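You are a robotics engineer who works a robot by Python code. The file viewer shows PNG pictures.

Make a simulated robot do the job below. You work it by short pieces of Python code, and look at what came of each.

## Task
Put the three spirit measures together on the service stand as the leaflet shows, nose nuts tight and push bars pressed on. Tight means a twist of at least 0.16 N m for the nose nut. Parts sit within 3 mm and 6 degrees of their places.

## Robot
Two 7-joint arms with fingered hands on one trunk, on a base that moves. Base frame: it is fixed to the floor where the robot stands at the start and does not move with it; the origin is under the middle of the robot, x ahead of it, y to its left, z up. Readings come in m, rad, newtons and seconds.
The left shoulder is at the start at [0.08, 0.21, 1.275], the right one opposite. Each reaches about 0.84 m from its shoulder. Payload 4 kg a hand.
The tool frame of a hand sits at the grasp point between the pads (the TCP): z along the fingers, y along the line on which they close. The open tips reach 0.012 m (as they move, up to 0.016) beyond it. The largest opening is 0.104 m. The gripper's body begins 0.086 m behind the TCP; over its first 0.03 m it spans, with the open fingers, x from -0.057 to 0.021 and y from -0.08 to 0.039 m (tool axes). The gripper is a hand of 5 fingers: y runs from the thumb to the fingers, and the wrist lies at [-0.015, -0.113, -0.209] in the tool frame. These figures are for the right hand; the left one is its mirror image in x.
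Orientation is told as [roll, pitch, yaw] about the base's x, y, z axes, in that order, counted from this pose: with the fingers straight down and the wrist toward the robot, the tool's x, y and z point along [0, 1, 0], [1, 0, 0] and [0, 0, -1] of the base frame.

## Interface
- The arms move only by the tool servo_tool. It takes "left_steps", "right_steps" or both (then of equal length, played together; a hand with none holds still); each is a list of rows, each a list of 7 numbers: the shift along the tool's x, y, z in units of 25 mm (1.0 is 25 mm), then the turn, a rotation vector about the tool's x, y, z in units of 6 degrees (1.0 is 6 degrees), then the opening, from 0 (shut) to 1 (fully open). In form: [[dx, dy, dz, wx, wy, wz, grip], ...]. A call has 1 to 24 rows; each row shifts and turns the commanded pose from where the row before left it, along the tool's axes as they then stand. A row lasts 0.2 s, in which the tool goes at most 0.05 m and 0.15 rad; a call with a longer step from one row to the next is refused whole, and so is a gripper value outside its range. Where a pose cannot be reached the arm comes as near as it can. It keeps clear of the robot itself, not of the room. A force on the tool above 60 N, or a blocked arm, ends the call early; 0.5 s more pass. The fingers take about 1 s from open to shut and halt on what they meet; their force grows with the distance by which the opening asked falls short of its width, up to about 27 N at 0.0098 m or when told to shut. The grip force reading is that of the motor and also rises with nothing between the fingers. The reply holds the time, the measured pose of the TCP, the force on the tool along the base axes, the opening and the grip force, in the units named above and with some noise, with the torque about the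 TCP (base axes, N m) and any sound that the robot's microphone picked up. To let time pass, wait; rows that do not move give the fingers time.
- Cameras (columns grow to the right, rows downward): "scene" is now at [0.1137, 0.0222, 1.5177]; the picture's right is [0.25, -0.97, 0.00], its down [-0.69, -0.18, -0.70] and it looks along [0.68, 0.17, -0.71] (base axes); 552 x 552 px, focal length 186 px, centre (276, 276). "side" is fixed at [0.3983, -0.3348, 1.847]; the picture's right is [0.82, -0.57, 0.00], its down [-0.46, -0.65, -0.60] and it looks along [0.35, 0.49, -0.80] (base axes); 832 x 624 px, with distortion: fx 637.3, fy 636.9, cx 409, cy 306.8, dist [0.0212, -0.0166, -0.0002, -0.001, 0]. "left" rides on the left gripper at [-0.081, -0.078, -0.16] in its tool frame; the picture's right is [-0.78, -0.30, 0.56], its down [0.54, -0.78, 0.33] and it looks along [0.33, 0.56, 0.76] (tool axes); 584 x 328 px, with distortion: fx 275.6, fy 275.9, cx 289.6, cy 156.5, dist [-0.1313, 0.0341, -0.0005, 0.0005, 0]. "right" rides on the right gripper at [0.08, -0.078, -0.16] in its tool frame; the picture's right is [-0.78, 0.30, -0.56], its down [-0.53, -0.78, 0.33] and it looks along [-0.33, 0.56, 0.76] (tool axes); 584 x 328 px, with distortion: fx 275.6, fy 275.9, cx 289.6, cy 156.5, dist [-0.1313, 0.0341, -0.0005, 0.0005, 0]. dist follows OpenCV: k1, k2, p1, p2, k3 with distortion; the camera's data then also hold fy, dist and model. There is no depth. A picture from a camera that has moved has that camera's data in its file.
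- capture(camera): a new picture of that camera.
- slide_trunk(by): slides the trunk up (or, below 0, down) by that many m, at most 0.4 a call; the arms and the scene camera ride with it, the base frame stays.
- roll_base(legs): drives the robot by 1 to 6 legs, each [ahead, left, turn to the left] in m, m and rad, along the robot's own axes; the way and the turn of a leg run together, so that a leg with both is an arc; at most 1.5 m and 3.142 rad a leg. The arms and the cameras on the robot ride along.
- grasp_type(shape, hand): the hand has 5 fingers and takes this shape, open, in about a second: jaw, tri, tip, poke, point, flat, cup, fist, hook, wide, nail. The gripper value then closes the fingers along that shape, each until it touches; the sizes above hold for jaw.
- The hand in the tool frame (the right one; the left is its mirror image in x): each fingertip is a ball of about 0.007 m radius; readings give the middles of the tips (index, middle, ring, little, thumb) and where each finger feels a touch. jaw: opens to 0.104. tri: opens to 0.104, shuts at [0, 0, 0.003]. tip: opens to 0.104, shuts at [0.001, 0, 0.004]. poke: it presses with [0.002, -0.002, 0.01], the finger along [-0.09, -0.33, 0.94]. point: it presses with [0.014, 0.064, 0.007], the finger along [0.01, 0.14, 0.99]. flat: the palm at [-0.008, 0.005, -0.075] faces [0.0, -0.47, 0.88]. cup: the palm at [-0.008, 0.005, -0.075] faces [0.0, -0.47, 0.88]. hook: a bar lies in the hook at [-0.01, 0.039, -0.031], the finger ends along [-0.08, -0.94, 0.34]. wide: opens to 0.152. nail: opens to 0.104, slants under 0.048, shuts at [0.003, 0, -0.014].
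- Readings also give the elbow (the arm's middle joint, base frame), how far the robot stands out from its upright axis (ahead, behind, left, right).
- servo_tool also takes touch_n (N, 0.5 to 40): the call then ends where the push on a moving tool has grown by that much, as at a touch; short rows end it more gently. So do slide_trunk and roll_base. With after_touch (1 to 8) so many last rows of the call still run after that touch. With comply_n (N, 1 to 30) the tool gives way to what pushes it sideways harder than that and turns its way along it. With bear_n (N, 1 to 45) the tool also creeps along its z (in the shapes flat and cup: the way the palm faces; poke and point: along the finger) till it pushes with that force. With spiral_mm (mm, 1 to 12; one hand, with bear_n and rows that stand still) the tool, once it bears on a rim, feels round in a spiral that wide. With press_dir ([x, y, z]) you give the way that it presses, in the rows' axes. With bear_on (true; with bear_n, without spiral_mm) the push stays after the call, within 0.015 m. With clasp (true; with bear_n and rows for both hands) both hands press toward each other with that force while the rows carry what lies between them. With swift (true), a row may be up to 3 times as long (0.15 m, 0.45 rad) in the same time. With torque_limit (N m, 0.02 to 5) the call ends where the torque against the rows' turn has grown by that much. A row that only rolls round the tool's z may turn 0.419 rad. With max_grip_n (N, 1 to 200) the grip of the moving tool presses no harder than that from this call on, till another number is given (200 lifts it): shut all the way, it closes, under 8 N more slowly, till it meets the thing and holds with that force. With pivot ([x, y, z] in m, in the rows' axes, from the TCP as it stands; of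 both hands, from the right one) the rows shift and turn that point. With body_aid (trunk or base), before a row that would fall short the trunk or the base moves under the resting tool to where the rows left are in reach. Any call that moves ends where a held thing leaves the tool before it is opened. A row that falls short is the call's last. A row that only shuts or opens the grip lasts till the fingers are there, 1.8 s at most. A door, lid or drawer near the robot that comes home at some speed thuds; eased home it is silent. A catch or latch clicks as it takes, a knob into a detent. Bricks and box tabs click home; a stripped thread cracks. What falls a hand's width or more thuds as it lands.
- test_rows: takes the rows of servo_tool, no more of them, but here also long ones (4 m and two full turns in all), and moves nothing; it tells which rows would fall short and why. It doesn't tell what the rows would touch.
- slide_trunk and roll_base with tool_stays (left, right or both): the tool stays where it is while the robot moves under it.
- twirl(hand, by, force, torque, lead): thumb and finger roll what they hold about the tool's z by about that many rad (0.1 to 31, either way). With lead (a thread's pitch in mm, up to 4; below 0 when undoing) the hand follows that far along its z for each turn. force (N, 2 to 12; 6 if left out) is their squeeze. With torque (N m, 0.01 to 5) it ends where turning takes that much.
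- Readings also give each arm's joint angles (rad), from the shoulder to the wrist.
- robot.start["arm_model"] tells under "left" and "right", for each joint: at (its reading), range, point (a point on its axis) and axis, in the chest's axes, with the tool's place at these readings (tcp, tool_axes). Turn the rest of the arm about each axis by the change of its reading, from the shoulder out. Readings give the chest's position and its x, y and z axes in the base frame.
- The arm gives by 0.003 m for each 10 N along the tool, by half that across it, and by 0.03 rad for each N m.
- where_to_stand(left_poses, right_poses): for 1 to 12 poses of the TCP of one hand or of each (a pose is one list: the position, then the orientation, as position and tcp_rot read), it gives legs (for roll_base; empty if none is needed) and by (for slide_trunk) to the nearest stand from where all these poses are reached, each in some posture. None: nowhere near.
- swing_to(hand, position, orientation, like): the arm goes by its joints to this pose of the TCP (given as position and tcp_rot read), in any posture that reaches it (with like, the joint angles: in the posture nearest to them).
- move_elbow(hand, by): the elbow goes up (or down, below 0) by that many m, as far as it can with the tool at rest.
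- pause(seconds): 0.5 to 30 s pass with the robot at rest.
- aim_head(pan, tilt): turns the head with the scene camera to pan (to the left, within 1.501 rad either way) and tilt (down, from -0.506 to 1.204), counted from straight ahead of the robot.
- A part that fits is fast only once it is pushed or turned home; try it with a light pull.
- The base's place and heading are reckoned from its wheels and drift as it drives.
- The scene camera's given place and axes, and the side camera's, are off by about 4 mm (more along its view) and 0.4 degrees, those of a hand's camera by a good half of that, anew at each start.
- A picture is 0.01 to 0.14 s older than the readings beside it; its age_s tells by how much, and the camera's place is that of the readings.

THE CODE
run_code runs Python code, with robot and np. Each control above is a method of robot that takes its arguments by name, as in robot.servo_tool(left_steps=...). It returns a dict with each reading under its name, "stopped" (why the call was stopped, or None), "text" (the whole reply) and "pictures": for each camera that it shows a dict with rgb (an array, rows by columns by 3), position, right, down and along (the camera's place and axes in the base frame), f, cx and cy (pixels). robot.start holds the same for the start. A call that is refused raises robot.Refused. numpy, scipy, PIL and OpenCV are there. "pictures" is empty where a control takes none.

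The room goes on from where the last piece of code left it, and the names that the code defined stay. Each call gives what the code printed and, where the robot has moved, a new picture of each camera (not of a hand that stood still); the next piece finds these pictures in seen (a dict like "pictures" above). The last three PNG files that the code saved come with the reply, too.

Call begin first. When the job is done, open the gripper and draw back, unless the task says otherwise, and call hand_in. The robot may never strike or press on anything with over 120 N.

Request:
begin()

```text
The code runs in /workdir/runs/start0.
time: 0.0
left_position: [0.4232, 0.256, 1.1971]
left_tcp_rot: [0.0, 0.002, -0.001]
left_ft_force: [-0.1, -0.4, 0.6]
left_wrist_torque: [0.02, -0.03, 0.0]
left_grip_width: 0.1035
left_gripper_force: 0.0
left_shape: jaw
left_fingertips: [[-0.0062, 0.0578, 0.0025], [0.0107, 0.0582, 0.0045], [0.0278, 0.0603, 0.0002], [0.0432, 0.0568, -0.019], [-0.0001, -0.059, 0.0024]]
left_joint angles: [1.035, 1.368, -0.785, 2.08, 1.206, -1.929, 0.723]
left_elbow: [0.2142, 0.4651, 1.2026]
right_position: [0.5837, -0.0842, 1.2129]
right_tcp_rot: [-0.002, 0.002, 0.0]
right_ft_force: [-0.7, 0.1, -0.2]
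right_wrist_torque: [-0.02, 0.01, -0.03]
right_grip_width: 0.1035
right_gripper_force: 0.0
right_shape: jaw
right_fingertips: [[0.0055, 0.0583, 0.0031], [-0.0108, 0.0594, 0.0035], [-0.0282, 0.0588, -0.0002], [-0.0427, 0.0576, -0.0197], [-0.0002, -0.0595, 0.0016]]
right_joint angles: [-0.548, 1.264, 0.396, 1.426, -0.586, -1.902, -0.117]
right_elbow: [0.3168, -0.0571, 1.1672]
trunk travel left (down, up): [-0.65, 0.19]
robot x, y, heading: [0.0012, 0.0002, 0.004]
stands out: [0.659, 0.27, 0.546, 0.297]
chest position: [0.004, 0.0011, 1.2758]
chest axes: [[1.0, 0.0, -0.0027], [0.0, 1.0, -0.0012], [0.0027, 0.0012, 1.0]]
head pan, tilt: [0.251, 0.785]
at 0 s; pictures: scene, right, left, side
```

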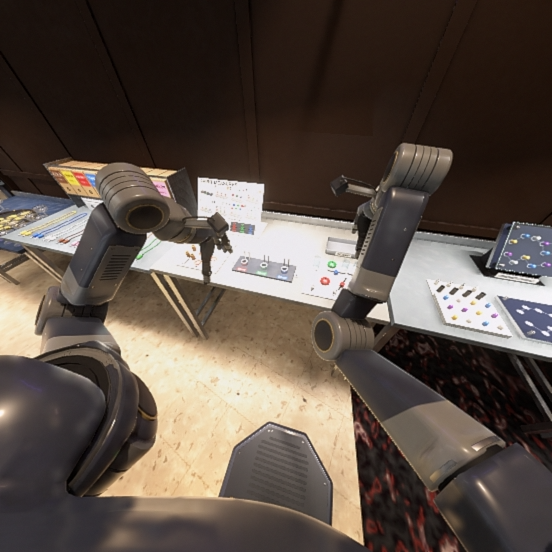

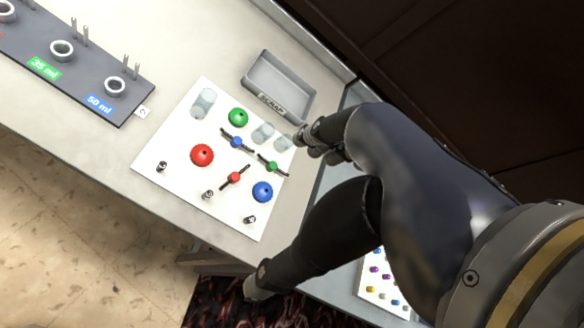

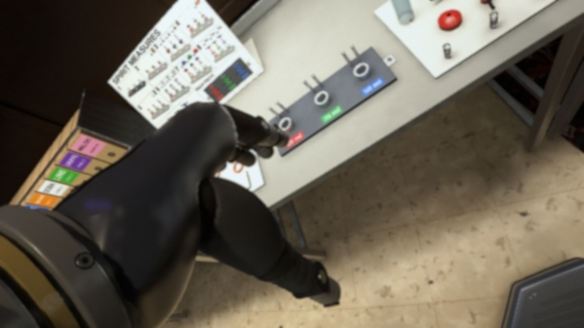

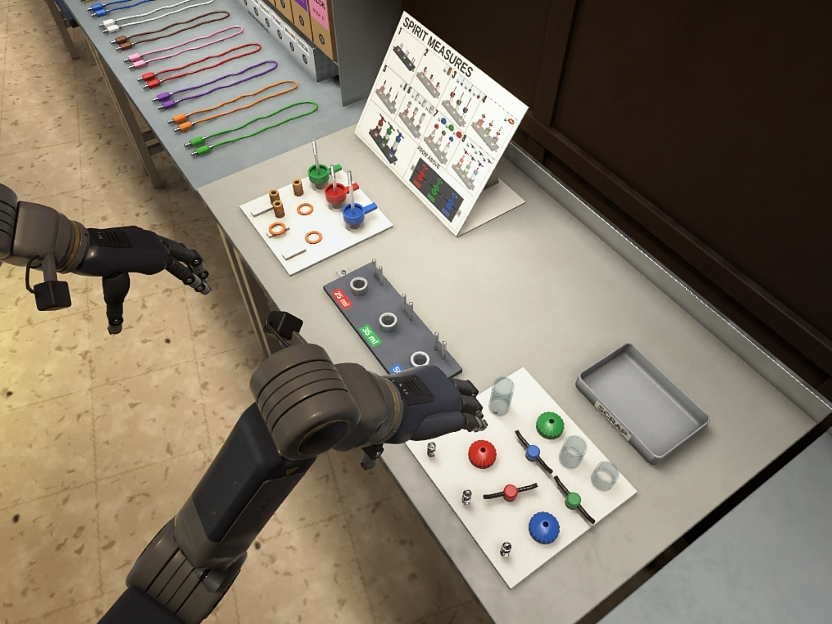

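```python
import cv2, os, json
from PIL import Image
print(robot.start.keys())
print({k:v for k,v in robot.start.items() if k not in ('pictures','text')})
for k,p in robot.start['pictures'].items():
    print(k,{a:(b if a!='rgb' else b.shape) for a,b in p.items()})
def crop(rgb,box,s,name):
    x0,y0,x1,y1=box
    im=Image.fromarray(rgb[y0:y1,x0:x1]).resize((int((x1-x0)*s),int((y1-y0)*s)),Image.LANCZOS)
    im.save(name)
S=robot.start['pictures']['side']['rgb']
crop(S,(345,0,545,240),5,'a.png')
crop(S,(230,125,470,385),4,'b.png')
crop(S,(400,330,720,600),4,'c.png')
print(os.listdir('.'))
```

```text
dict_keys(['stopped', 'text', 'time', 'left_position', 'left_tcp_rot', 'left_ft_force', 'left_wrist_torque', 'left_grip_width', 'left_gripper_force', 'left_shape', 'left_fingertips', 'left_joint angles', 'left_elbow', 'right_position', 'right_tcp_rot', 'right_ft_force', 'right_wrist_torque', 'right_grip_width', 'right_gripper_force', 'right_shape', 'right_fingertips', 'right_joint angles', 'right_elbow', 'trunk travel left (down, up)', 'robot x, y, heading', 'stands out', 'chest position', 'chest axes', 'head pan, tilt', 'pictures', 'arm_model'])
{'stopped': None, 'time': 0.0, 'left_position': [0.4232, 0.256, 1.1971], 'left_tcp_rot': [0.0, 0.002, -0.001], 'left_ft_force': [-0.1, -0.4, 0.6], 'left_wrist_torque': [0.02, -0.03, 0.0], 'left_grip_width': 0.1035, 'left_gripper_force': 0.0, 'left_shape': 'jaw', 'left_fingertips': [[-0.0062, 0.0578, 0.0025], [0.0107, 0.0582, 0.0045], [0.0278, 0.0603, 0.0002], [0.0432, 0.0568, -0.019], [-0.0001, -0.059, 0.0024]], 'left_joint angles': [1.035, 1.368, -0.785, 2.08, 1.206, -1.929, 0.723], 'left_elbow': [0.2142, 0.4651, 1.2026], 'right_position': [0.5837, -0.0842, 1.2129], 'right_tcp_rot': [-0.002, 0.002, 0.0], 'right_ft_force': [-0.7, 0.1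, -0.2], 'right_wrist_torque': [-0.02, 0.01, -0.03], 'right_grip_width': 0.1035, 'right_gripper_force': 0.0, 'right_shape': 'jaw', 'right_fingertips': [[0.0055, 0.0583, 0.0031], [-0.0108, 0.0594, 0.0035], [-0.0282, 0.0588, -0.0002], [-0.0427, 0.0576, -0.0197], [-0.0002, -0.0595, 0.0016]], 'right_joint angles': [-0.548, 1.264, 0.396, 1.426, -0.586, -1.902, -0.117], 'right_elbow': [0.3168, -0.0571, 1.1672], 'trunk travel left (down, up)': [-0.65, 0.19], 'robot x, y, heading': [0.0012, 0.0002, 0.004], 'stands out': [0.659, 0.27, 0.546, 0.297], 'chest position': [0.004, 0.0011, 1.2758], 'chest axes': [[1.0, 0.0, -0.0027], [0.0, 1.0, -0.0012], [0.0027, 0.0012, 1.0]], 'head pan, tilt': [0.251, 0.785], 'arm_model': {'left': {'at': [1.0355, 1.36781, -0.78557, 2.08096, 1.2062, -1.92789, 0.72187], 'range': [[-1.8675, 1.8675], [-1.15192, 2.16421], [-2.56563, 2.56563], [0.03491, 2.56563], [-2.86234, 2.86234], [-2.00713, 2.00713], [-3.00197, 3.00197]], 'point': [[0.0763, 0.2084, 0.0706], [0.0765, 0.2084, 0.0006], [0.1216, 0.2843, -0.0174], [0.213, 0.466, -0.0731], [0.2311, 0.3941, -0.0089], [0.3021, 0.2676, 0.1345], [0.3445, 0.2677, 0.0788]], 'axis': [[-0.0027, -0.0012, 1.0], [0.8601, -0.5101, 0.0017], [-0.5002, -0.8427, 0.1992], [0.5372, -0.4824, -0.6918], [-0.3483, 0.6201, -0.7029], [-0.526, -0.75, -0.401], [-0.6052, -0.0011, 0.7961]], 'slides': [False, False, False, False, False, False, False], 'tcp': [0.4165, 0.2529, -0.0743], 'tool_axes': [[0.0, 1.0, 0.0014], [1.0, 0.0, 0.0042], [0.0042, 0.0014, -1.0]]}, 'right': {'at': [-0.54891, 1.26292, 0.39567, 1.42646, -0.58713, -1.90311, -0.11606], 'range': [[-1.8675, 1.8675], [-1.15192, 2.16421], [-2.56563, 2.56563], [0.03491, 2.56563], [-2.86234, 2.86234], [-2.00713, 2.00713], [-3.00197, 3.00197]], 'point': [[0.0763, -0.2116, 0.0701], [0.0765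, -0.2116, 0.0001], [0.1498, -0.1668, -0.027], [0.3119, -0.0586, -0.1076], [0.3499, -0.0796, -0.0197], [0.462, -0.1022, 0.1492], [0.5044, -0.1021, 0.0935]], 'axis': [[0.0027, 0.0012, -1.0], [0.5217, -0.8531, 0.0004], [0.8138, 0.4975, -0.3002], [0.3827, -0.8477, -0.3674], [0.5498, -0.1106, 0.828], [-0.0926, -0.9932, -0.0711], [0.6054, 0.0005, -0.7959]], 'slides': [False, False, False, False, False, False, False], 'tcp': [0.5765, -0.087, -0.0594], 'tool_axes': [[0.0004, 1.0, 0.001], [1.0, -0.0004, 0.0045], [0.0045, 0.001, -1.0]]}}}
scene {'position': array([0.1137, 0.0222, 1.5177]), 'right': array([ 2.486e-01, -9.686e-01,  5.000e-04]), 'down': array([-0.6874, -0.1768, -0.7044]), 'along': array([ 0.6824,  0.1748, -0.7098]), 'f': 186.2, 'cx': 276.0, 'cy': 276.0, 'age_s': 0.021, 'rgb': (552, 552, 3)}
right {'position': array([ 0.5045, -0.0038,  1.3733]), 'right': array([ 0.2979, -0.7748,  0.5577]), 'down': array([-0.777 , -0.5362, -0.3299]), 'along': array([ 0.5546, -0.3351, -0.7617]), 'f': 275.6, 'cx': 289.6, 'cy': 156.5, 'fy': 275.9, 'dist': array([-0.1313,  0.0341, -0.0005,  0.0005,  0.    ]), 'model': 'radial', 'age_s': 0.05, 'rgb': (328, 584, 3)}
left {'position': array([0.345 , 0.1761, 1.3575]), 'right': array([-0.2953, -0.7768, -0.5561]), 'down': array([-0.7775,  0.5337, -0.3326]), 'along': array([ 0.5552,  0.3342, -0.7616]), 'f': 275.6, 'cx': 289.6, 'cy': 156.5, 'fy': 275.9, 'dist': array([-0.1313,  0.0341, -0.0005,  0.0005,  0.    ]), 'model': 'radial', 'age_s': 0.026, 'rgb': (328, 584, 3)}
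side {'position': array([ 0.3983, -0.3348,  1.847 ]), 'right': array([ 0.8186, -0.5744,  0.    ]), 'down': array([-0.4586, -0.6536, -0.602 ]), 'along': array([ 0.3458,  0.4928, -0.7985]), 'f': 637.3, 'cx': 409.0, 'cy': 306.8, 'fy': 636.9, 'dist': array([ 0.0212, -0.0166, -0.0002, -0.001 ,  0.    ]), 'model': 'radial', 'age_s': 0.023, 'rgb': (624, 832, 3)}
['now.json', '.link', '.new', 'a.png', '.mark', 'c.png', '.shown', 'printed.txt', 'pics', 'b.png']
at 0 s; pictures: a.png, b.png, c.png
```

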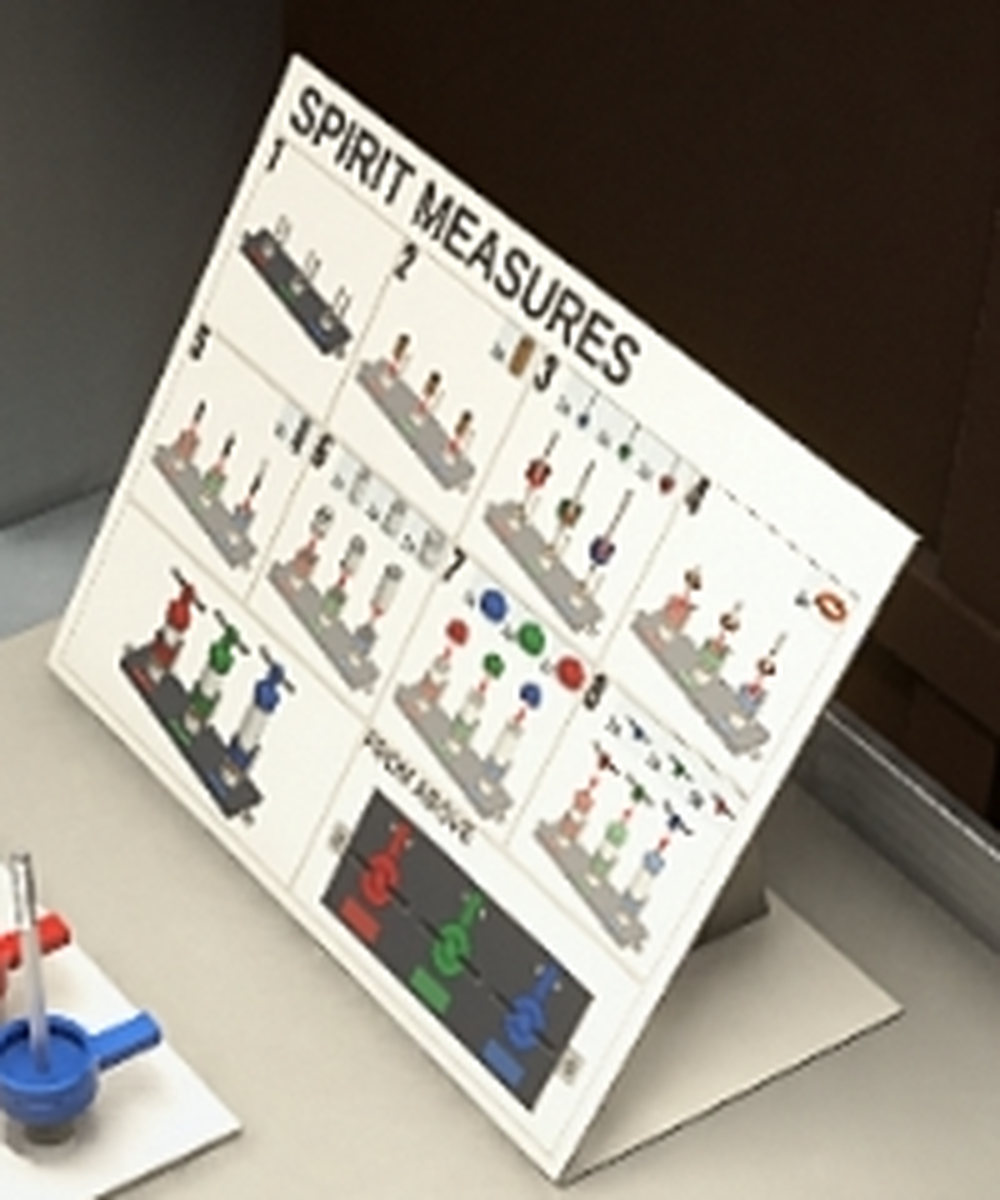

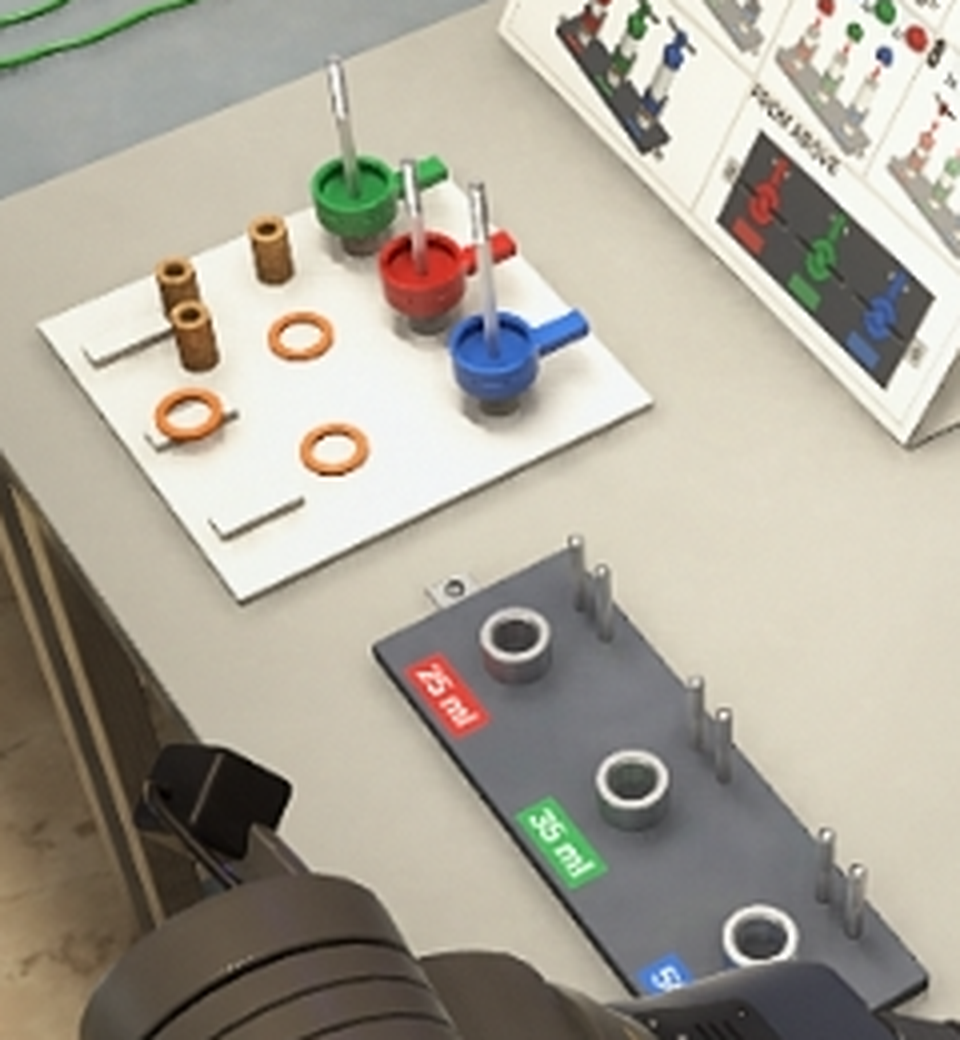

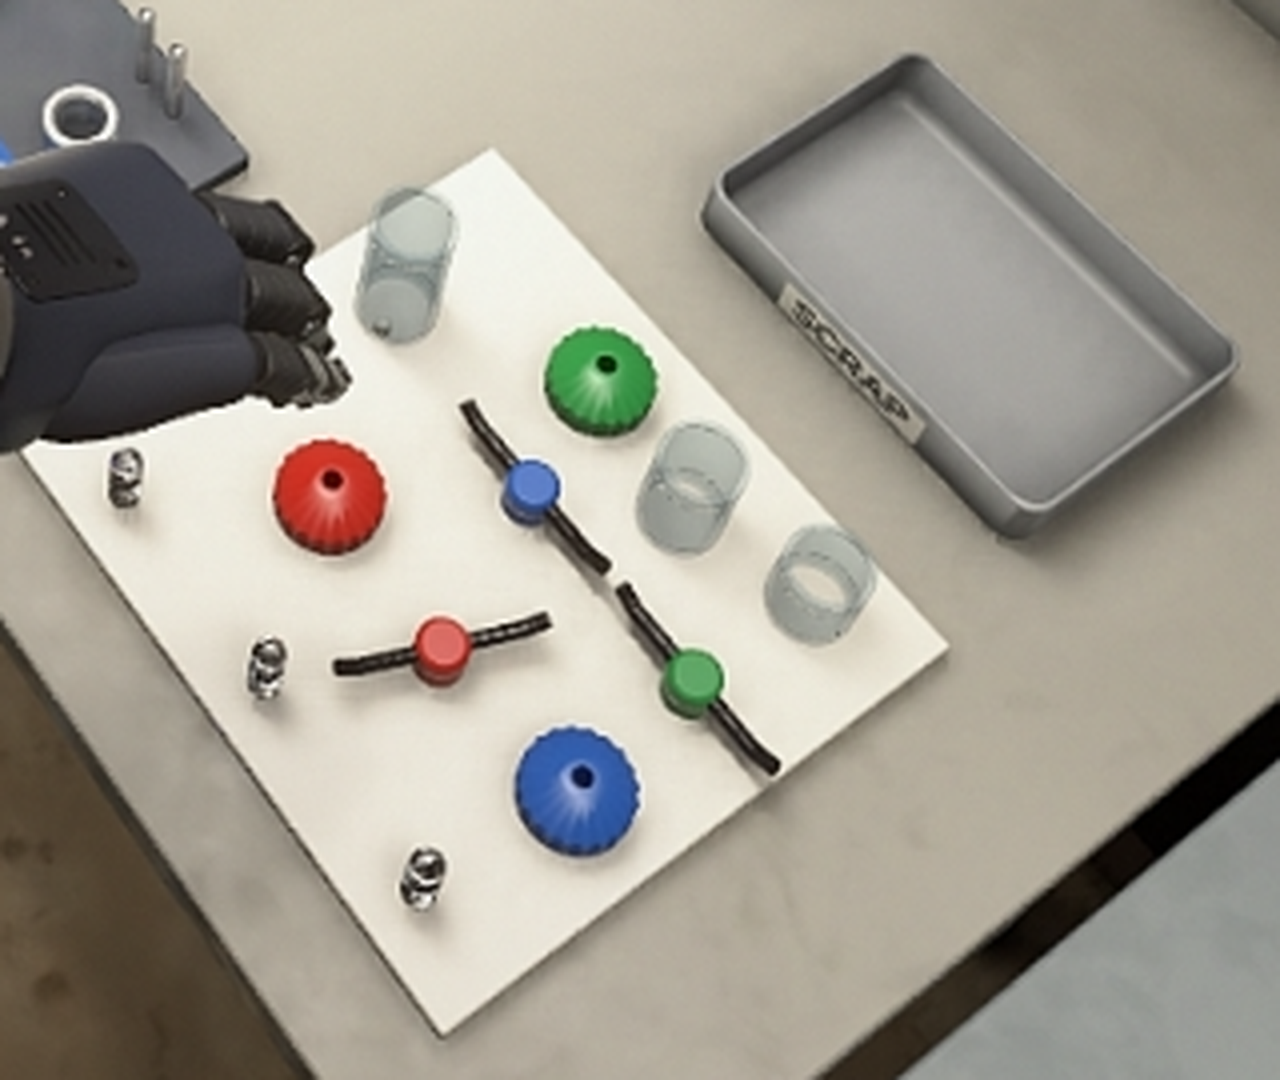

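```python
lib = r'''
import numpy as np, cv2, time
from PIL import Image, ImageDraw
from scipy.spatial.transform import Rotation as Rot
R0=np.array([[0,1,0],[1,0,0],[0,0,-1.]]).T
def rpy2R(rpy): return Rot.from_euler('xyz',rpy).as_matrix()@R0
def R2rpy(R): return Rot.from_matrix(R@R0.T).as_euler('xyz')
def camK(p):
    K=np.array([[p['f'],0,p['cx']],[0,p.get('fy',p['f']),p['cy']],[0,0,1.]])
    d=np.array(p.get('dist',np.zeros(5)),float)
    Rc=np.array([p['right'],p['down'],p['along']],float)
    u,s,vt=np.linalg.svd(Rc); Rc=u@vt
    return K,d,Rc,np.array(p['position'],float)
def ray(p,uv):
    K,d,Rc,c=camK(p)
    n=cv2.undistortPointsIter(np.array([[uv]],float),K,d,None,None,(3,50,1e-9))[0,0]
    v=Rc.T@np.array([n[0],n[1],1.]); return c,v/np.linalg.norm(v)
def proj(p,X):
    K,d,Rc,c=camK(p)
    X=np.atleast_2d(np.array(X,float))
    Y=(X-c)@Rc.T
    uv,_=cv2.projectPoints(Y,np.zeros(3),np.zeros(3),K,d)
    return uv[:,0,:].squeeze()
def onz(p,uv,z):
    c,v=ray(p,uv); return c+v*(z-c[2])/v[2]
def tri(*obs):
    A=np.zeros((3,3));b=np.zeros(3);rs=[]
    for p,uv in obs:
        c,v=ray(p,uv);M=np.eye(3)-np.outer(v,v);A+=M;b+=M@c;rs.append((M,c))
    X=np.linalg.solve(A,b)
    return X,[round(float(np.linalg.norm(M@(X-c))*1000),1) for M,c in rs]
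def crop(rgb,box,s,name=None,marks=None,grid=0):
    if isinstance(rgb,dict): rgb=rgb['rgb']
    x0,y0,x1,y1=[int(round(v)) for v in box]
    im=Image.fromarray(rgb).crop((x0,y0,x1,y1)).resize((int((x1-x0)*s),int((y1-y0)*s)),Image.BICUBIC)
    d=ImageDraw.Draw(im)
    if grid:
        for x in range(-(-x0//grid)*grid,x1,grid):
            X=(x-x0+.5)*s; d.line([(X,0),(X,8)],fill=(255,255,0)); d.text((X+2,8),str(x),fill=(255,0,255))
        for y in range(-(-y0//grid)*grid,y1,grid):
            Y=(y-y0+.5)*s; d.line([(0,Y),(8,Y)],fill=(255,255,0)); d.text((10,Y-4),str(y),fill=(255,0,255))
    if marks is not None:
        for u,v in np.array(marks).reshape(-1,2):
            X=(u-x0+.5)*s;Y=(v-y0+.5)*s
            d.ellipse([X-1.5,Y-1.5,X+1.5,Y+1.5],fill=(255,0,255))
    if name: im.save(name)
    return im
np.set_printoptions(precision=4,suppress=True,linewidth=160)
'''
open('lib0.py','w').write(lib); exec(lib)
P0=robot.start['pictures']
for nm,s,r,l in [('25',(358.5,284.5),(5,9),(285,124)),('35',(388,320.5),(62,48),(322,98)),('50',(420,359),(115,84),(361,69))]:
    print(nm,tri((P0['side'],s),(P0['right'],r),(P0['left'],l)))
print(tri((P0['side'],(511,588)),(P0['right'],(258,241))))
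print(tri((P0['side'],(523,367)),(P0['right'],(202,75))))
print('leaf',tri((P0['side'],(404,11)),(P0['left'],(108,82))))
print('leaf',tri((P0['side'],(457,236)),(P0['left'],(263,70))))
```

```text
25 (array([0.7689, 0.3581, 0.8906]), [5.0, 4.1, 4.0])
35 (array([0.7648, 0.2534, 0.8937]), [4.1, 2.8, 1.5])
50 (array([0.763 , 0.1494, 0.8961]), [3.5, 1.8, 1.9])
(array([ 0.6549, -0.2296,  0.8632]), [2.4, 2.4])
(array([0.9121, 0.0415, 0.8731]), [3.1, 3.1])
leaf (array([1.1613, 0.7747, 1.1293]), [3.5, 3.5])
leaf (array([1.0131, 0.367 , 0.8705]), [4.1, 4.1])
at 0 s; pictures: none, as the robot has not moved
```

```python
lib=r'''
def topmap(p,z,xr,yr,res=0.001,name=None,step=0.05):
    xs=np.arange(xr[1],xr[0],-res); ys=np.arange(yr[1],yr[0],-res)
    XX,YY=np.meshgrid(xs,ys,indexing='ij')
    uv=proj(p,np.stack([XX.ravel(),YY.ravel(),np.full(XX.size,z)],1)).reshape(XX.shape+(2,)).astype(np.float32)
    im=Image.fromarray(cv2.remap(p['rgb'],uv[...,0],uv[...,1],cv2.INTER_CUBIC))
    d=ImageDraw.Draw(im)
    for x in np.arange(np.ceil(xr[0]/step)*step,xr[1],step):
        r=(xr[1]-x)/res; d.line([(0,r),(10,r)],fill=(255,0,255)); d.text((12,r-5),'%.2f'%x,fill=(255,0,255))
    for y in np.arange(np.ceil(yr[0]/step)*step,yr[1],step):
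        c=(yr[1]-y)/res; d.line([(c,0),(c,10)],fill=(255,0,255)); d.text((c-10,12),'%.2f'%y,fill=(255,0,255))
    if name: im.save(name)
    return im
'''
open('lib0.py','a').write(lib); exec(lib)
topmap(P0['side'],0.867,(0.55,1.25),(-0.35,0.95),0.001,'a.png')
print(onz(P0['scene'],(272,422),0.25),onz(P0['scene'],(272,422),0.1))
for uv in [(205,336),(385,325)]: print(onz(P0['scene'],uv,0.0))
crop(P0['scene'],(130,150,430,360),4,'b.png')
```

```text
[0.2524 0.0794 0.25  ] [0.2688 0.0862 0.1   ]
[0.7067 0.8113 0.    ]
[ 1.2111 -0.7219  0.    ]
at 0 s; pictures: a.png, b.png
```

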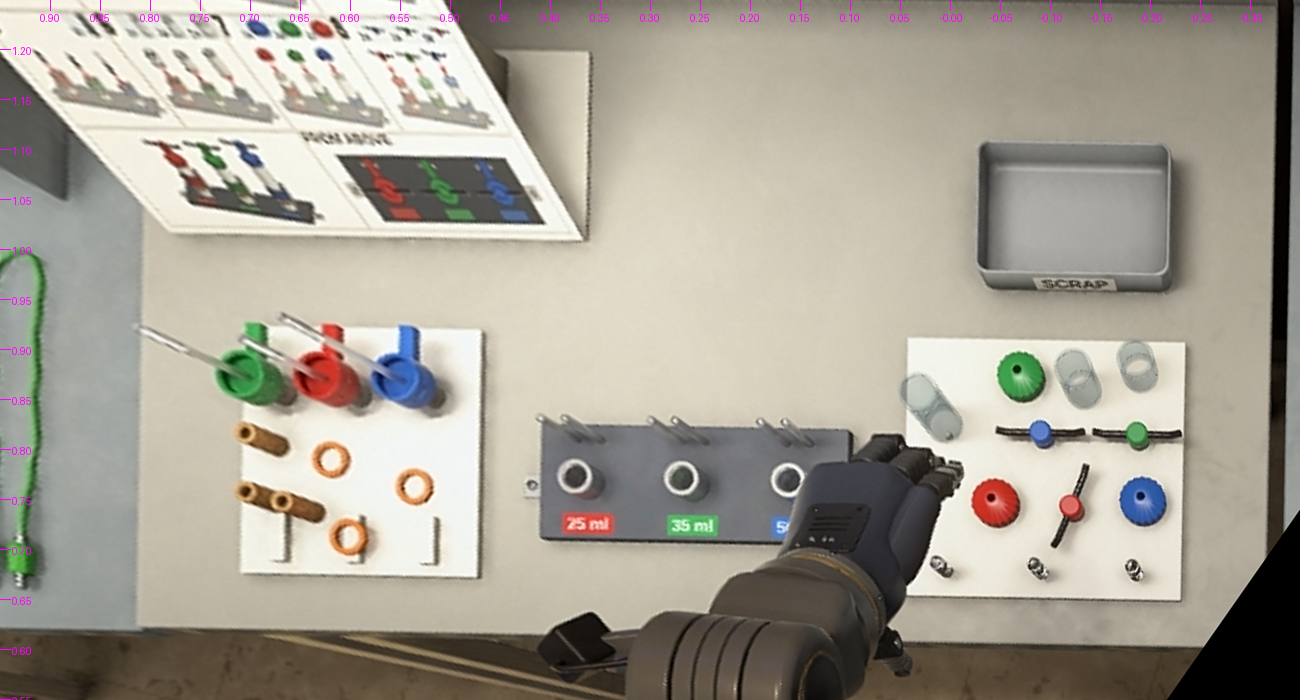

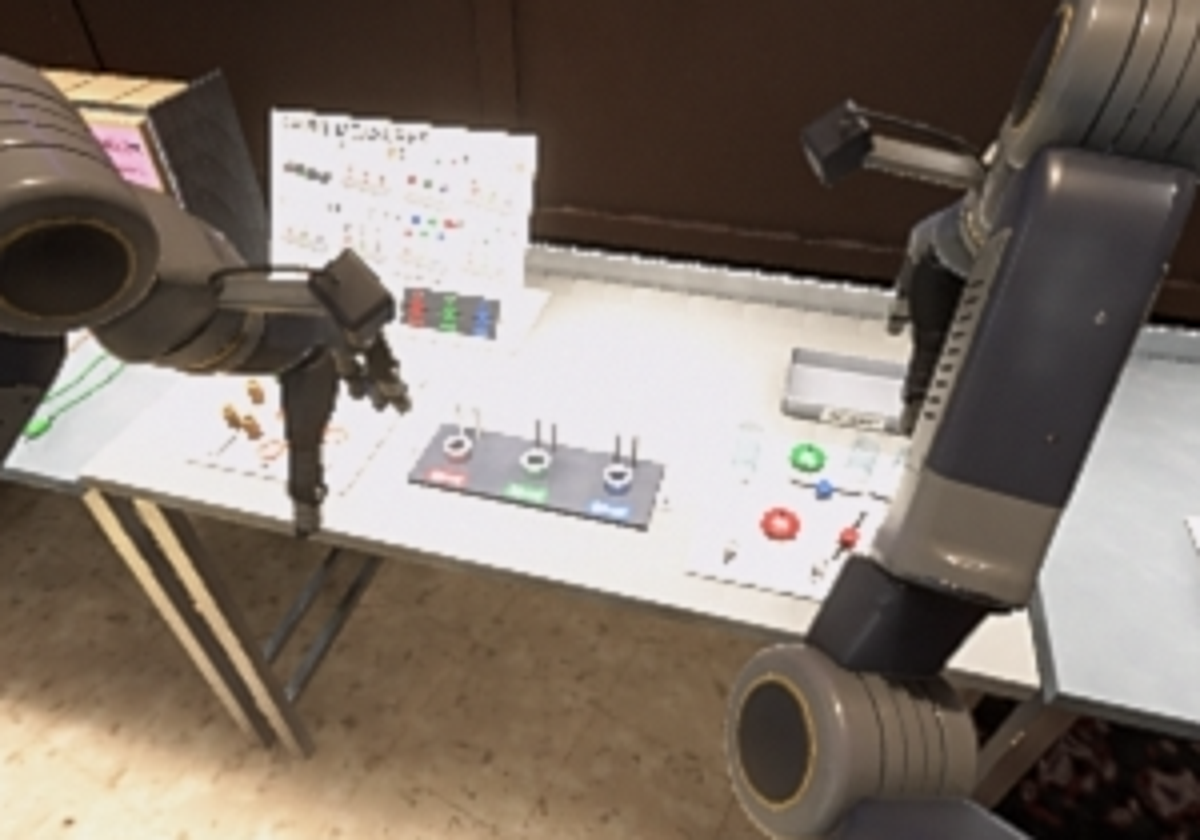

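```python
L=[[0.87,0.66,0.9,0,0,0],[0.87,0.51,0.9,0,0,0],[0.70,0.60,0.87,0,0,0],[0.765,0.36,0.9,0,0,0],[0.765,0.15,0.9,0,0,0],[0.765,0.15,1.08,0,0,0],[0.765,0.36,1.08,0,0,0]]
Rr=[[0.68,-0.18,0.88,0,0,0],[0.88,-0.18,0.88,0,0,0],[0.68,0.0,0.88,0,0,0],[0.765,0.36,0.95,0,0,0],[0.765,0.15,0.95,0,0,0],[0.765,0.15,1.1,0,0,0],[0.765,0.36,1.1,0,0,0]]
r=robot.where_to_stand(left_poses=L,right_poses=Rr); print(r['text'])
```

```text
legs: [[0.3, 0.225, 0.0], [0.0, 0.0, -0.262]]
by: 0.0
at 0 s; pictures: scene, side
```

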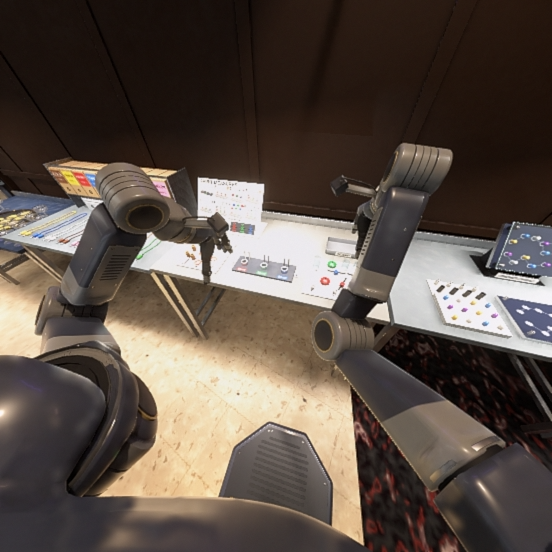

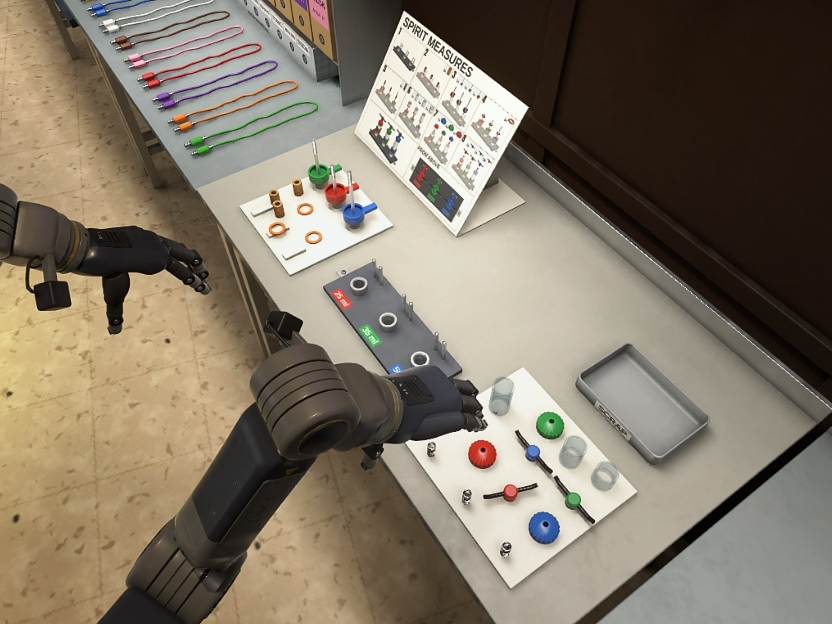

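```python
lib=r'''
from scipy.optimize import least_squares
AM=robot.start['arm_model']
def fk_chest(h,q,pts=False):
    m=AM[h]; R=np.eye(3); t=np.zeros(3); P=[]
    for i in range(7):
        a=np.array(m['axis'][i]);a=a/np.linalg.norm(a);p=np.array(m['point'][i])
        P.append(R@p+t)
        Ri=Rot.from_rotvec(a*(q[i]-m['at'][i])).as_matrix()
        t=R@(p-Ri@p)+t; R=R@Ri
    X=R@np.array(m['tcp'])+t; Rt=R@np.array(m['tool_axes']).T
    return (X,Rt,np.array(P)) if pts else (X,Rt)
def ik(h,X,R,chest,q0=None,w=0.002):
    m=AM[h]; rg=np.array(m['range']); 
    q0=np.array(m['at'] if q0 is None else q0); q0=np.clip(q0,rg[:,0]+.03,rg[:,1]-.03)
    mid=rg.mean(1); hw=(rg[:,1]-rg[:,0])/2
    def f(q):
        x,r=fk_chest(h,q)
        return np.r_[x+chest-X,0.2*Rot.from_matrix(r@R.T).as_rotvec(),w*((q-mid)/hw)**3]
    s=least_squares(f,q0,bounds=(rg[:,0]+.02,rg[:,1]-.02))
    e=f(s.x); return s.x,np.linalg.norm(e[:3]),np.linalg.norm(e[3:6])/.2
'''
open('lib0.py','a').write(lib); exec(lib)
for ch in [(0.25,0.25,1.276),(0.28,0.25,1.276),(0.28,0.25,1.2),(0.28,0.25,1.35)]:
    print(ch)
    for h,PP in (('left',L),('right',Rr)):
        for p in PP:
            q,e,a=ik(h,np.array(p[:3]),rpy2R(p[3:]),np.array(ch))
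            print(' ',h,p[:3],q.round(2),round(e*1000,1),round(a,3))
```

```text
(0.25, 0.25, 1.276)
  left [0.87, 0.66, 0.9] [ 0.82  0.84 -0.75  0.99  0.68 -1.03 -0.24] 0.0 0.0
  left [0.87, 0.51, 0.9] [ 0.7   0.78 -0.99  1.23  0.48 -1.07  0.25] 0.0 0.0
  left [0.7, 0.6, 0.87] [ 0.63  0.13 -0.1   1.72  0.34 -1.29 -0.53] 0.0 0.0
  left [0.765, 0.36, 0.9] [-0.72  0.32  0.58  1.66 -0.24 -1.28  0.1 ] 0.0 0.0
  left [0.765, 0.15, 0.9] [-0.93  0.61  0.33  1.22 -0.56 -1.28  0.63] 0.0 0.0
  left [0.765, 0.15, 1.08] [-0.05  1.56 -1.51  1.38  0.91 -1.53  1.42] 0.0 0.0
  left [0.765, 0.36, 1.08] [ 0.66  1.51 -1.48  1.82  0.94 -1.42  1.18] 0.0 0.0
  right [0.68, -0.18, 0.88] [ 0.82  0.25 -0.05  1.63  0.45 -1.39 -0.73] 0.0 0.0
  right [0.88, -0.18, 0.88] [ 0.76  0.86 -0.66  0.84  0.69 -0.96 -0.35] 0.0 0.0
  right [0.68, 0.0, 0.88] [-0.37 -0.06  0.57  1.93  0.15 -1.25 -0.19] 0.0 0.0
  right [0.765, 0.36, 0.95] [-1.07  0.74  0.52  1.26 -0.69 -1.34  0.52] 0.0 0.0
  right [0.765, 0.15, 0.95] [-0.99  0.53  0.93  1.73 -0.42 -1.38 -0.08] 0.0 0.0
  right [0.765, 0.15, 1.1] [-1.16  1.41  1.32  1.8  -1.11 -1.32 -0.61] 0.0 0.0
  right [0.765, 0.36, 1.1] [-1.3   1.25  1.    1.33 -1.19 -1.38  0.17] 0.0 0.0
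(0.28, 0.25, 1.276)
  left [0.87, 0.66, 0.9] [ 0.86  0.73 -0.67  1.13  0.6  -1.11 -0.28] 0.0 0.0
  left [0.87, 0.51, 0.9] [ 0.77  0.67 -0.97  1.37  0.42 -1.13  0.22] 0.0 0.0
  left [0.7, 0.6, 0.87] [ 0.54  0.05  0.06  1.8   0.36 -1.32 -0.6 ] 0.0 0.0
  left [0.765, 0.36, 0.9] [-0.65  0.2   0.43  1.77 -0.21 -1.32  0.19] 0.0 0.0
  left [0.765, 0.15, 0.9] [-0.95  0.54  0.25  1.32 -0.54 -1.34  0.69] 0.0 0.0
  left [0.765, 0.15, 1.08] [-0.04  1.59 -1.55  1.48  0.95 -1.56  1.52] 0.0 0.0
  left [0.765, 0.36, 1.08] [ 0.69  1.54 -1.5   1.94  0.95 -1.44  1.26] 0.0 0.0
  right [0.68, -0.18, 0.88] [ 0.8   0.18  0.05  1.7   0.46 -1.44 -0.8 ] 0.0 0.0
  right [0.88, -0.18, 0.88] [ 0.81  0.75 -0.59  1.    0.61 -1.04 -0.37] 0.0 0.0
  right [0.68, 0.0, 0.88] [-0.46 -0.19  0.62  2.02  0.19 -1.22 -0.12] 0.0 0.0
  right [0.765, 0.36, 0.95] [-1.09  0.66  0.44  1.36 -0.65 -1.42  0.58] 0.0 0.0
  right [0.765, 0.15, 0.95] [-0.9   0.36  0.71  1.84 -0.32 -1.46  0.08] 0.0 0.0
  right [0.765, 0.15, 1.1] [-1.24  1.41  1.33  1.92 -1.12 -1.33 -0.64] 0.0 0.0
  right [0.765, 0.36, 1.1] [-1.37  1.2   0.96  1.43 -1.17 -1.43  0.17] 0.0 0.0
(0.28, 0.25, 1.2)
  left [0.87, 0.66, 0.9] [ 1.02  0.97 -1.    1.25  0.84 -1.17 -0.06] 0.0 0.0
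  left [0.87, 0.51, 0.9] [ 0.9   1.03 -1.3   1.48  0.71 -1.18  0.49] 0.0 0.0
  left [0.7, 0.6, 0.87] [ 0.84  0.19 -0.27  1.95  0.38 -1.56 -0.45] 0.0 0.0
  left [0.765, 0.36, 0.9] [ 0.73  1.18 -1.66  1.89  0.58 -1.37  1.22] 0.0 0.0
  left [0.765, 0.15, 0.9] [-0.05  1.3  -1.59  1.43  0.66 -1.48  1.54] 0.0 0.0
  left [0.765, 0.15, 1.08] [-0.05  1.74 -1.44  1.44  1.07 -1.65  1.43] 0.0 0.0
  left [0.765, 0.36, 1.08] [ 0.68  1.69 -1.31  1.89  1.17 -1.54  1.19] 0.0 0.0
  right [0.68, -0.18, 0.88] [ 1.04  0.32 -0.24  1.83  0.52 -1.64 -0.62] 0.0 0.0
  right [0.88, -0.18, 0.88] [-0.04  1.11  1.26  1.13 -0.47 -1.29 -1.07] 0.0 0.0
  right [0.68, 0.0, 0.88] [ 0.38  0.01 -0.13  2.17  0.15 -1.55 -0.2 ] 0.0 0.0
  right [0.765, 0.36, 0.95] [-1.28  0.91  0.78  1.43 -0.9  -1.45  0.34] 0.0 0.0
  right [0.765, 0.15, 0.95] [-1.28  1.2   1.47  1.91 -0.89 -1.24 -0.61] 0.0 0.0
  right [0.765, 0.15, 1.1] [-1.2   1.58  1.15  1.85 -1.31 -1.45 -0.62] 0.0 0.0
  right [0.765, 0.36, 1.1] [-1.37  1.43  0.97  1.37 -1.35 -1.48  0.11] 0.0 0.0
(0.28, 0.25, 1.35)
  left [0.87, 0.66, 0.9] [ 0.69  0.62 -0.37  0.95  0.49 -0.96 -0.48] 0.0 0.0
  left [0.87, 0.51, 0.9] [ 0.56  0.49 -0.63  1.2   0.27 -0.96  0.02] 0.0 0.0
  left [0.7, 0.6, 0.87] [ 0.19 -0.01  0.4   1.6   0.4  -1.08 -0.69] 0.0 0.0
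  left [0.765, 0.36, 0.9] [-0.46  0.11  0.2   1.6  -0.19 -1.08  0.29] 0.0 0.0
  left [0.765, 0.15, 0.9] [-0.79  0.47  0.01  1.15 -0.48 -1.17  0.87] 0.0 0.0
  left [0.765, 0.15, 1.08] [-0.04  1.4  -1.6   1.46  0.76 -1.49  1.55] 0.0 0.0
  left [0.765, 0.36, 1.08] [ 0.71  1.32 -1.64  1.91  0.7  -1.38  1.27] 0.0 0.0
  right [0.68, -0.18, 0.88] [ 0.64  0.12  0.22  1.52  0.48 -1.23 -0.94] 0.0 0.0
  right [0.88, -0.18, 0.88] [ 0.64  0.68 -0.29  0.78  0.52 -0.88 -0.58] 0.0 0.0
  right [0.68, 0.0, 0.88] [-0.05 -0.22  0.24  1.81  0.19 -0.96 -0.23] 0.0 0.0
  right [0.765, 0.36, 0.95] [-0.9   0.53  0.15  1.23 -0.52 -1.29  0.78] 0.0 0.0
  right [0.765, 0.15, 0.95] [-0.6   0.17  0.32  1.71 -0.22 -1.25  0.27] 0.0 0.0
  right [0.765, 0.15, 1.1] [-1.28  1.2   1.47  1.91 -0.89 -1.24 -0.61] 0.0 0.0
  right [0.765, 0.36, 1.1] [-1.28  0.91  0.78  1.43 -0.9  -1.45  0.34] 0.0 0.0
at 0 s; pictures: none, as the robot has not moved
```

```python
r=robot.roll_base(legs=[[0.0,0.25,0.0],[0.245,0.0,0.0]]); print(r['text'])
r=robot.aim_head(pan=0.0,tilt=0.85)
```

```text
time: 4.2
left_position: [0.6676, 0.5039, 1.197]
left_tcp_rot: [-0.001, 0.003, 0.003]
left_ft_force: [-0.8, 0.0, 0.7]
left_wrist_torque: [0.02, -0.03, -0.02]
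left_grip_width: 0.1035
left_gripper_force: 0.1
left_shape: jaw
left_fingertips: [[-0.0062, 0.0578, 0.0025], [0.0107, 0.0582, 0.0045], [0.0278, 0.0603, 0.0002], [0.0432, 0.0568, -0.019], [-0.0001, -0.059, 0.0024]]
left_joint angles: [1.035, 1.367, -0.785, 2.08, 1.208, -1.929, 0.723]
left_elbow: [0.4584, 0.7152, 1.2013]
right_position: [0.8298, 0.1653, 1.2114]
right_tcp_rot: [-0.002, 0.002, 0.002]
right_ft_force: [0.2, 0.1, -0.7]
right_wrist_torque: [-0.01, 0.0, -0.04]
right_grip_width: 0.1035
right_gripper_force: 0.1
right_shape: jaw
right_fingertips: [[0.0055, 0.0583, 0.0031], [-0.0108, 0.0594, 0.0035], [-0.0282, 0.0588, -0.0002], [-0.0427, 0.0576, -0.0197], [-0.0002, -0.0595, 0.0016]]
right_joint angles: [-0.548, 1.264, 0.396, 1.426, -0.588, -1.904, -0.115]
right_elbow: [0.5604, 0.1907, 1.1648]
trunk travel left (down, up): [-0.65, 0.19]
robot x, y, heading: [0.2462, 0.246, 0.005]
stands out: [0.66, 0.27, 0.546, 0.297]
chest position: [0.2494, 0.2492, 1.2742]
chest axes: [[1.0, 0.003, -0.0031], [-0.0031, 1.0, -0.0012], [0.003, 0.0012, 1.0]]
head pan, tilt: [0.251, 0.785]
at 5 s; pictures: scene, right, left, side
```

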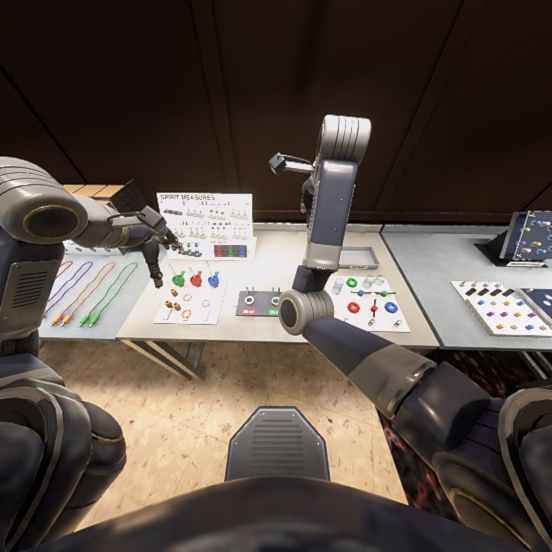

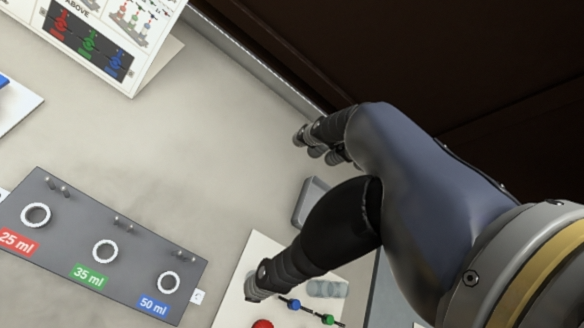

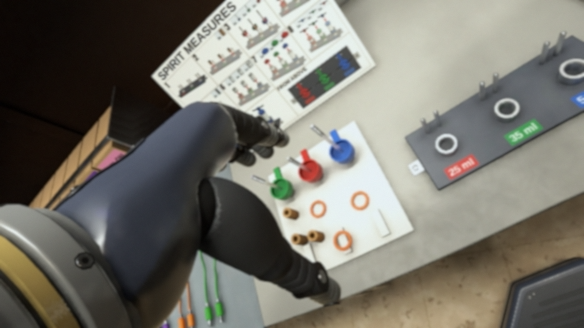

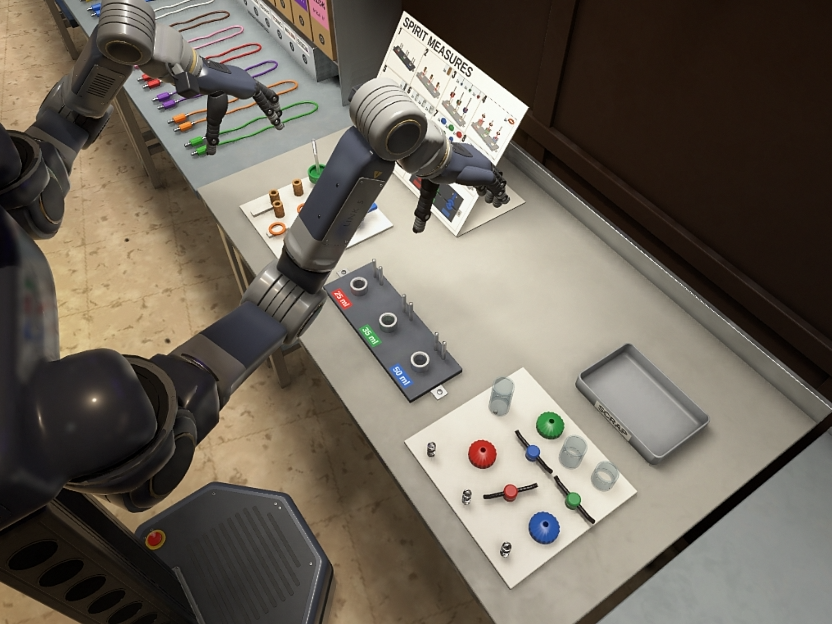

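```python
lib=r'''
ST={'r':None}
CMD={}
GR={'left':1.0,'right':1.0}
def upd(r):
    ST['r']=r; return r
def pose(h,r=None):
    r=r or ST['r']; return np.array(r[h+'_position']),rpy2R(r[h+'_tcp_rot'])
def brief(h,r=None):
    r=r or ST['r']
    print(h,'t',r['time'],'p',r[h+'_position'],'rot',r[h+'_tcp_rot'],'F',r[h+'_ft_force'],'T',r[h+'_wrist_torque'],'w',r[h+'_grip_width'],'gf',r[h+'_gripper_force'],'stop',r['stopped'])
    ex=[l for l in r['text'].split('\n') if not any(l.startswith(k) for k in ('time','left_','right_','trunk','robot x','stands','chest','head'))]
    ex+=[l for l in r['text'].split('\n') if l.startswith(h+'_') and l.split(':')[0][len(h)+1:] not in ('position','tcp_rot','ft_force','wrist_torque','grip_width','gripper_force','shape','fingertips','joint angles','elbow')]
    if ex: print('   ',' | '.join(ex))
def rows_to(p0,Ra,p1,Rb,g,step=0.03,astep=0.12,n=None,g0=None):
    d=p1-p0; rv=Rot.from_matrix(Ra.T@Rb).as_rotvec()
    if n is None: n=max(1,int(np.ceil(max(np.linalg.norm(d)/step,np.linalg.norm(rv)/astep)-1e-9)))
    rows=[];R=Ra.copy()
    for i in range(n):
        gg=g if g0 is None else g0+(g-g0)*(i+1)/n
        rows.append([float(v) for v in np.r_[R.T@(d/n)/0.025,rv/n/np.radians(6),gg]])
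        R=R@Rot.from_rotvec(rv/n).as_matrix()
    return rows
def servo(h,rows,**kw):
    r=upd(robot.servo_tool(**{h+'_steps':rows},**kw)); GR[h]=rows[-1][6]; return r
def toR(o):
    o=np.array(o,float); return o if o.shape==(3,3) else rpy2R(o)
def move(h,p=None,o=None,g=None,step=0.03,astep=0.12,q=False,**kw):
    p0,Ra=pose(h)
    p1=p0 if p is None else np.array(p,float); Rb=Ra if o is None else toR(o)
    g=GR[h] if g is None else g
    rows=rows_to(p0,Ra,p1,Rb,g,step,astep)
    while rows:
        r=servo(h,rows[:24],**kw); rows=rows[24:]
        if r['stopped']: break
    if not q: brief(h)
    return r
def test(h,p,o):
    p0,Ra=pose(h); rows=rows_to(p0,Ra,np.array(p,float),toR(o),GR[h],n=8)
    print(robot.test_rows(**{h+'_steps':rows})['text'])
CAMT={'right':(np.array([0.08,-0.078,-0.16]),np.array([[-0.78,0.30,-0.56],[-0.53,-0.78,0.33],[-0.33,0.56,0.76]])),
      'left':(np.array([-0.081,-0.078,-0.16]),np.array([[-0.78,-0.30,0.56],[0.54,-0.78,0.33],[0.33,0.56,0.76]]))}
def lookpose(h,X,o,uv,dist):
    R=toR(o); c,A=CAMT[h]
    v=A.T@np.array([(uv[0]-289.6)/265,(uv[1]-156.5)/265,1]); v/=np.linalg.norm(v)
    return np.array(X)-R@(c+v*dist)
def cap(c):
    r=robot.capture(camera=c); return r['pictures'][c]
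'''
open('lib0.py','a').write(lib); exec(lib)
upd(robot.pause(seconds=0.5))
move('left',[0.62,0.78,1.15],[0,0,0])
o=[0,-0.6,0.45]
p=lookpose('right',[1.095,0.57,1.02],o,(170,140),0.30); print(p)
test('right',p,o)
print(ik('right',p,rpy2R(o),np.array(ST['r']['chest position'])))
```

```text
left t 9.0 p [0.619, 0.7795, 1.1502] rot [-0.001, 0.002, 0.003] F [-0.2, 0.5, 0.1] T [0.0, 0.0, 0.05] w 0.1035 gf 0.0 stop None
    left joints allow a turn about the tool's z of: [1.571, -1.92]
[1.0423 0.439  1.0824]
right hand would fall short: row 8 (row 8: joint 4 at its end (1 is at the shoulder); short by 0.017 m and 0.035 rad; no clear posture reaches the last pose from here; it does with the base 0.1 m ahead and 0.0 to the left; with body_aid the robot looks for a place from which the rows are in reach)
right fingertips at the last pose, as now bent (base frame): [[1.083, 0.464, 1.115], [1.092, 0.449, 1.114], [1.097, 0.433, 1.118], [1.092, 0.414, 1.132], [0.998, 0.417, 1.049]]
(array([-0.5273,  1.4026,  0.8812,  0.0549, -1.0721, -0.1726,  0.2062]), np.float64(0.014699776444153684), np.float64(0.025816575485261214))
at 9 s; pictures: scene, left, side
```

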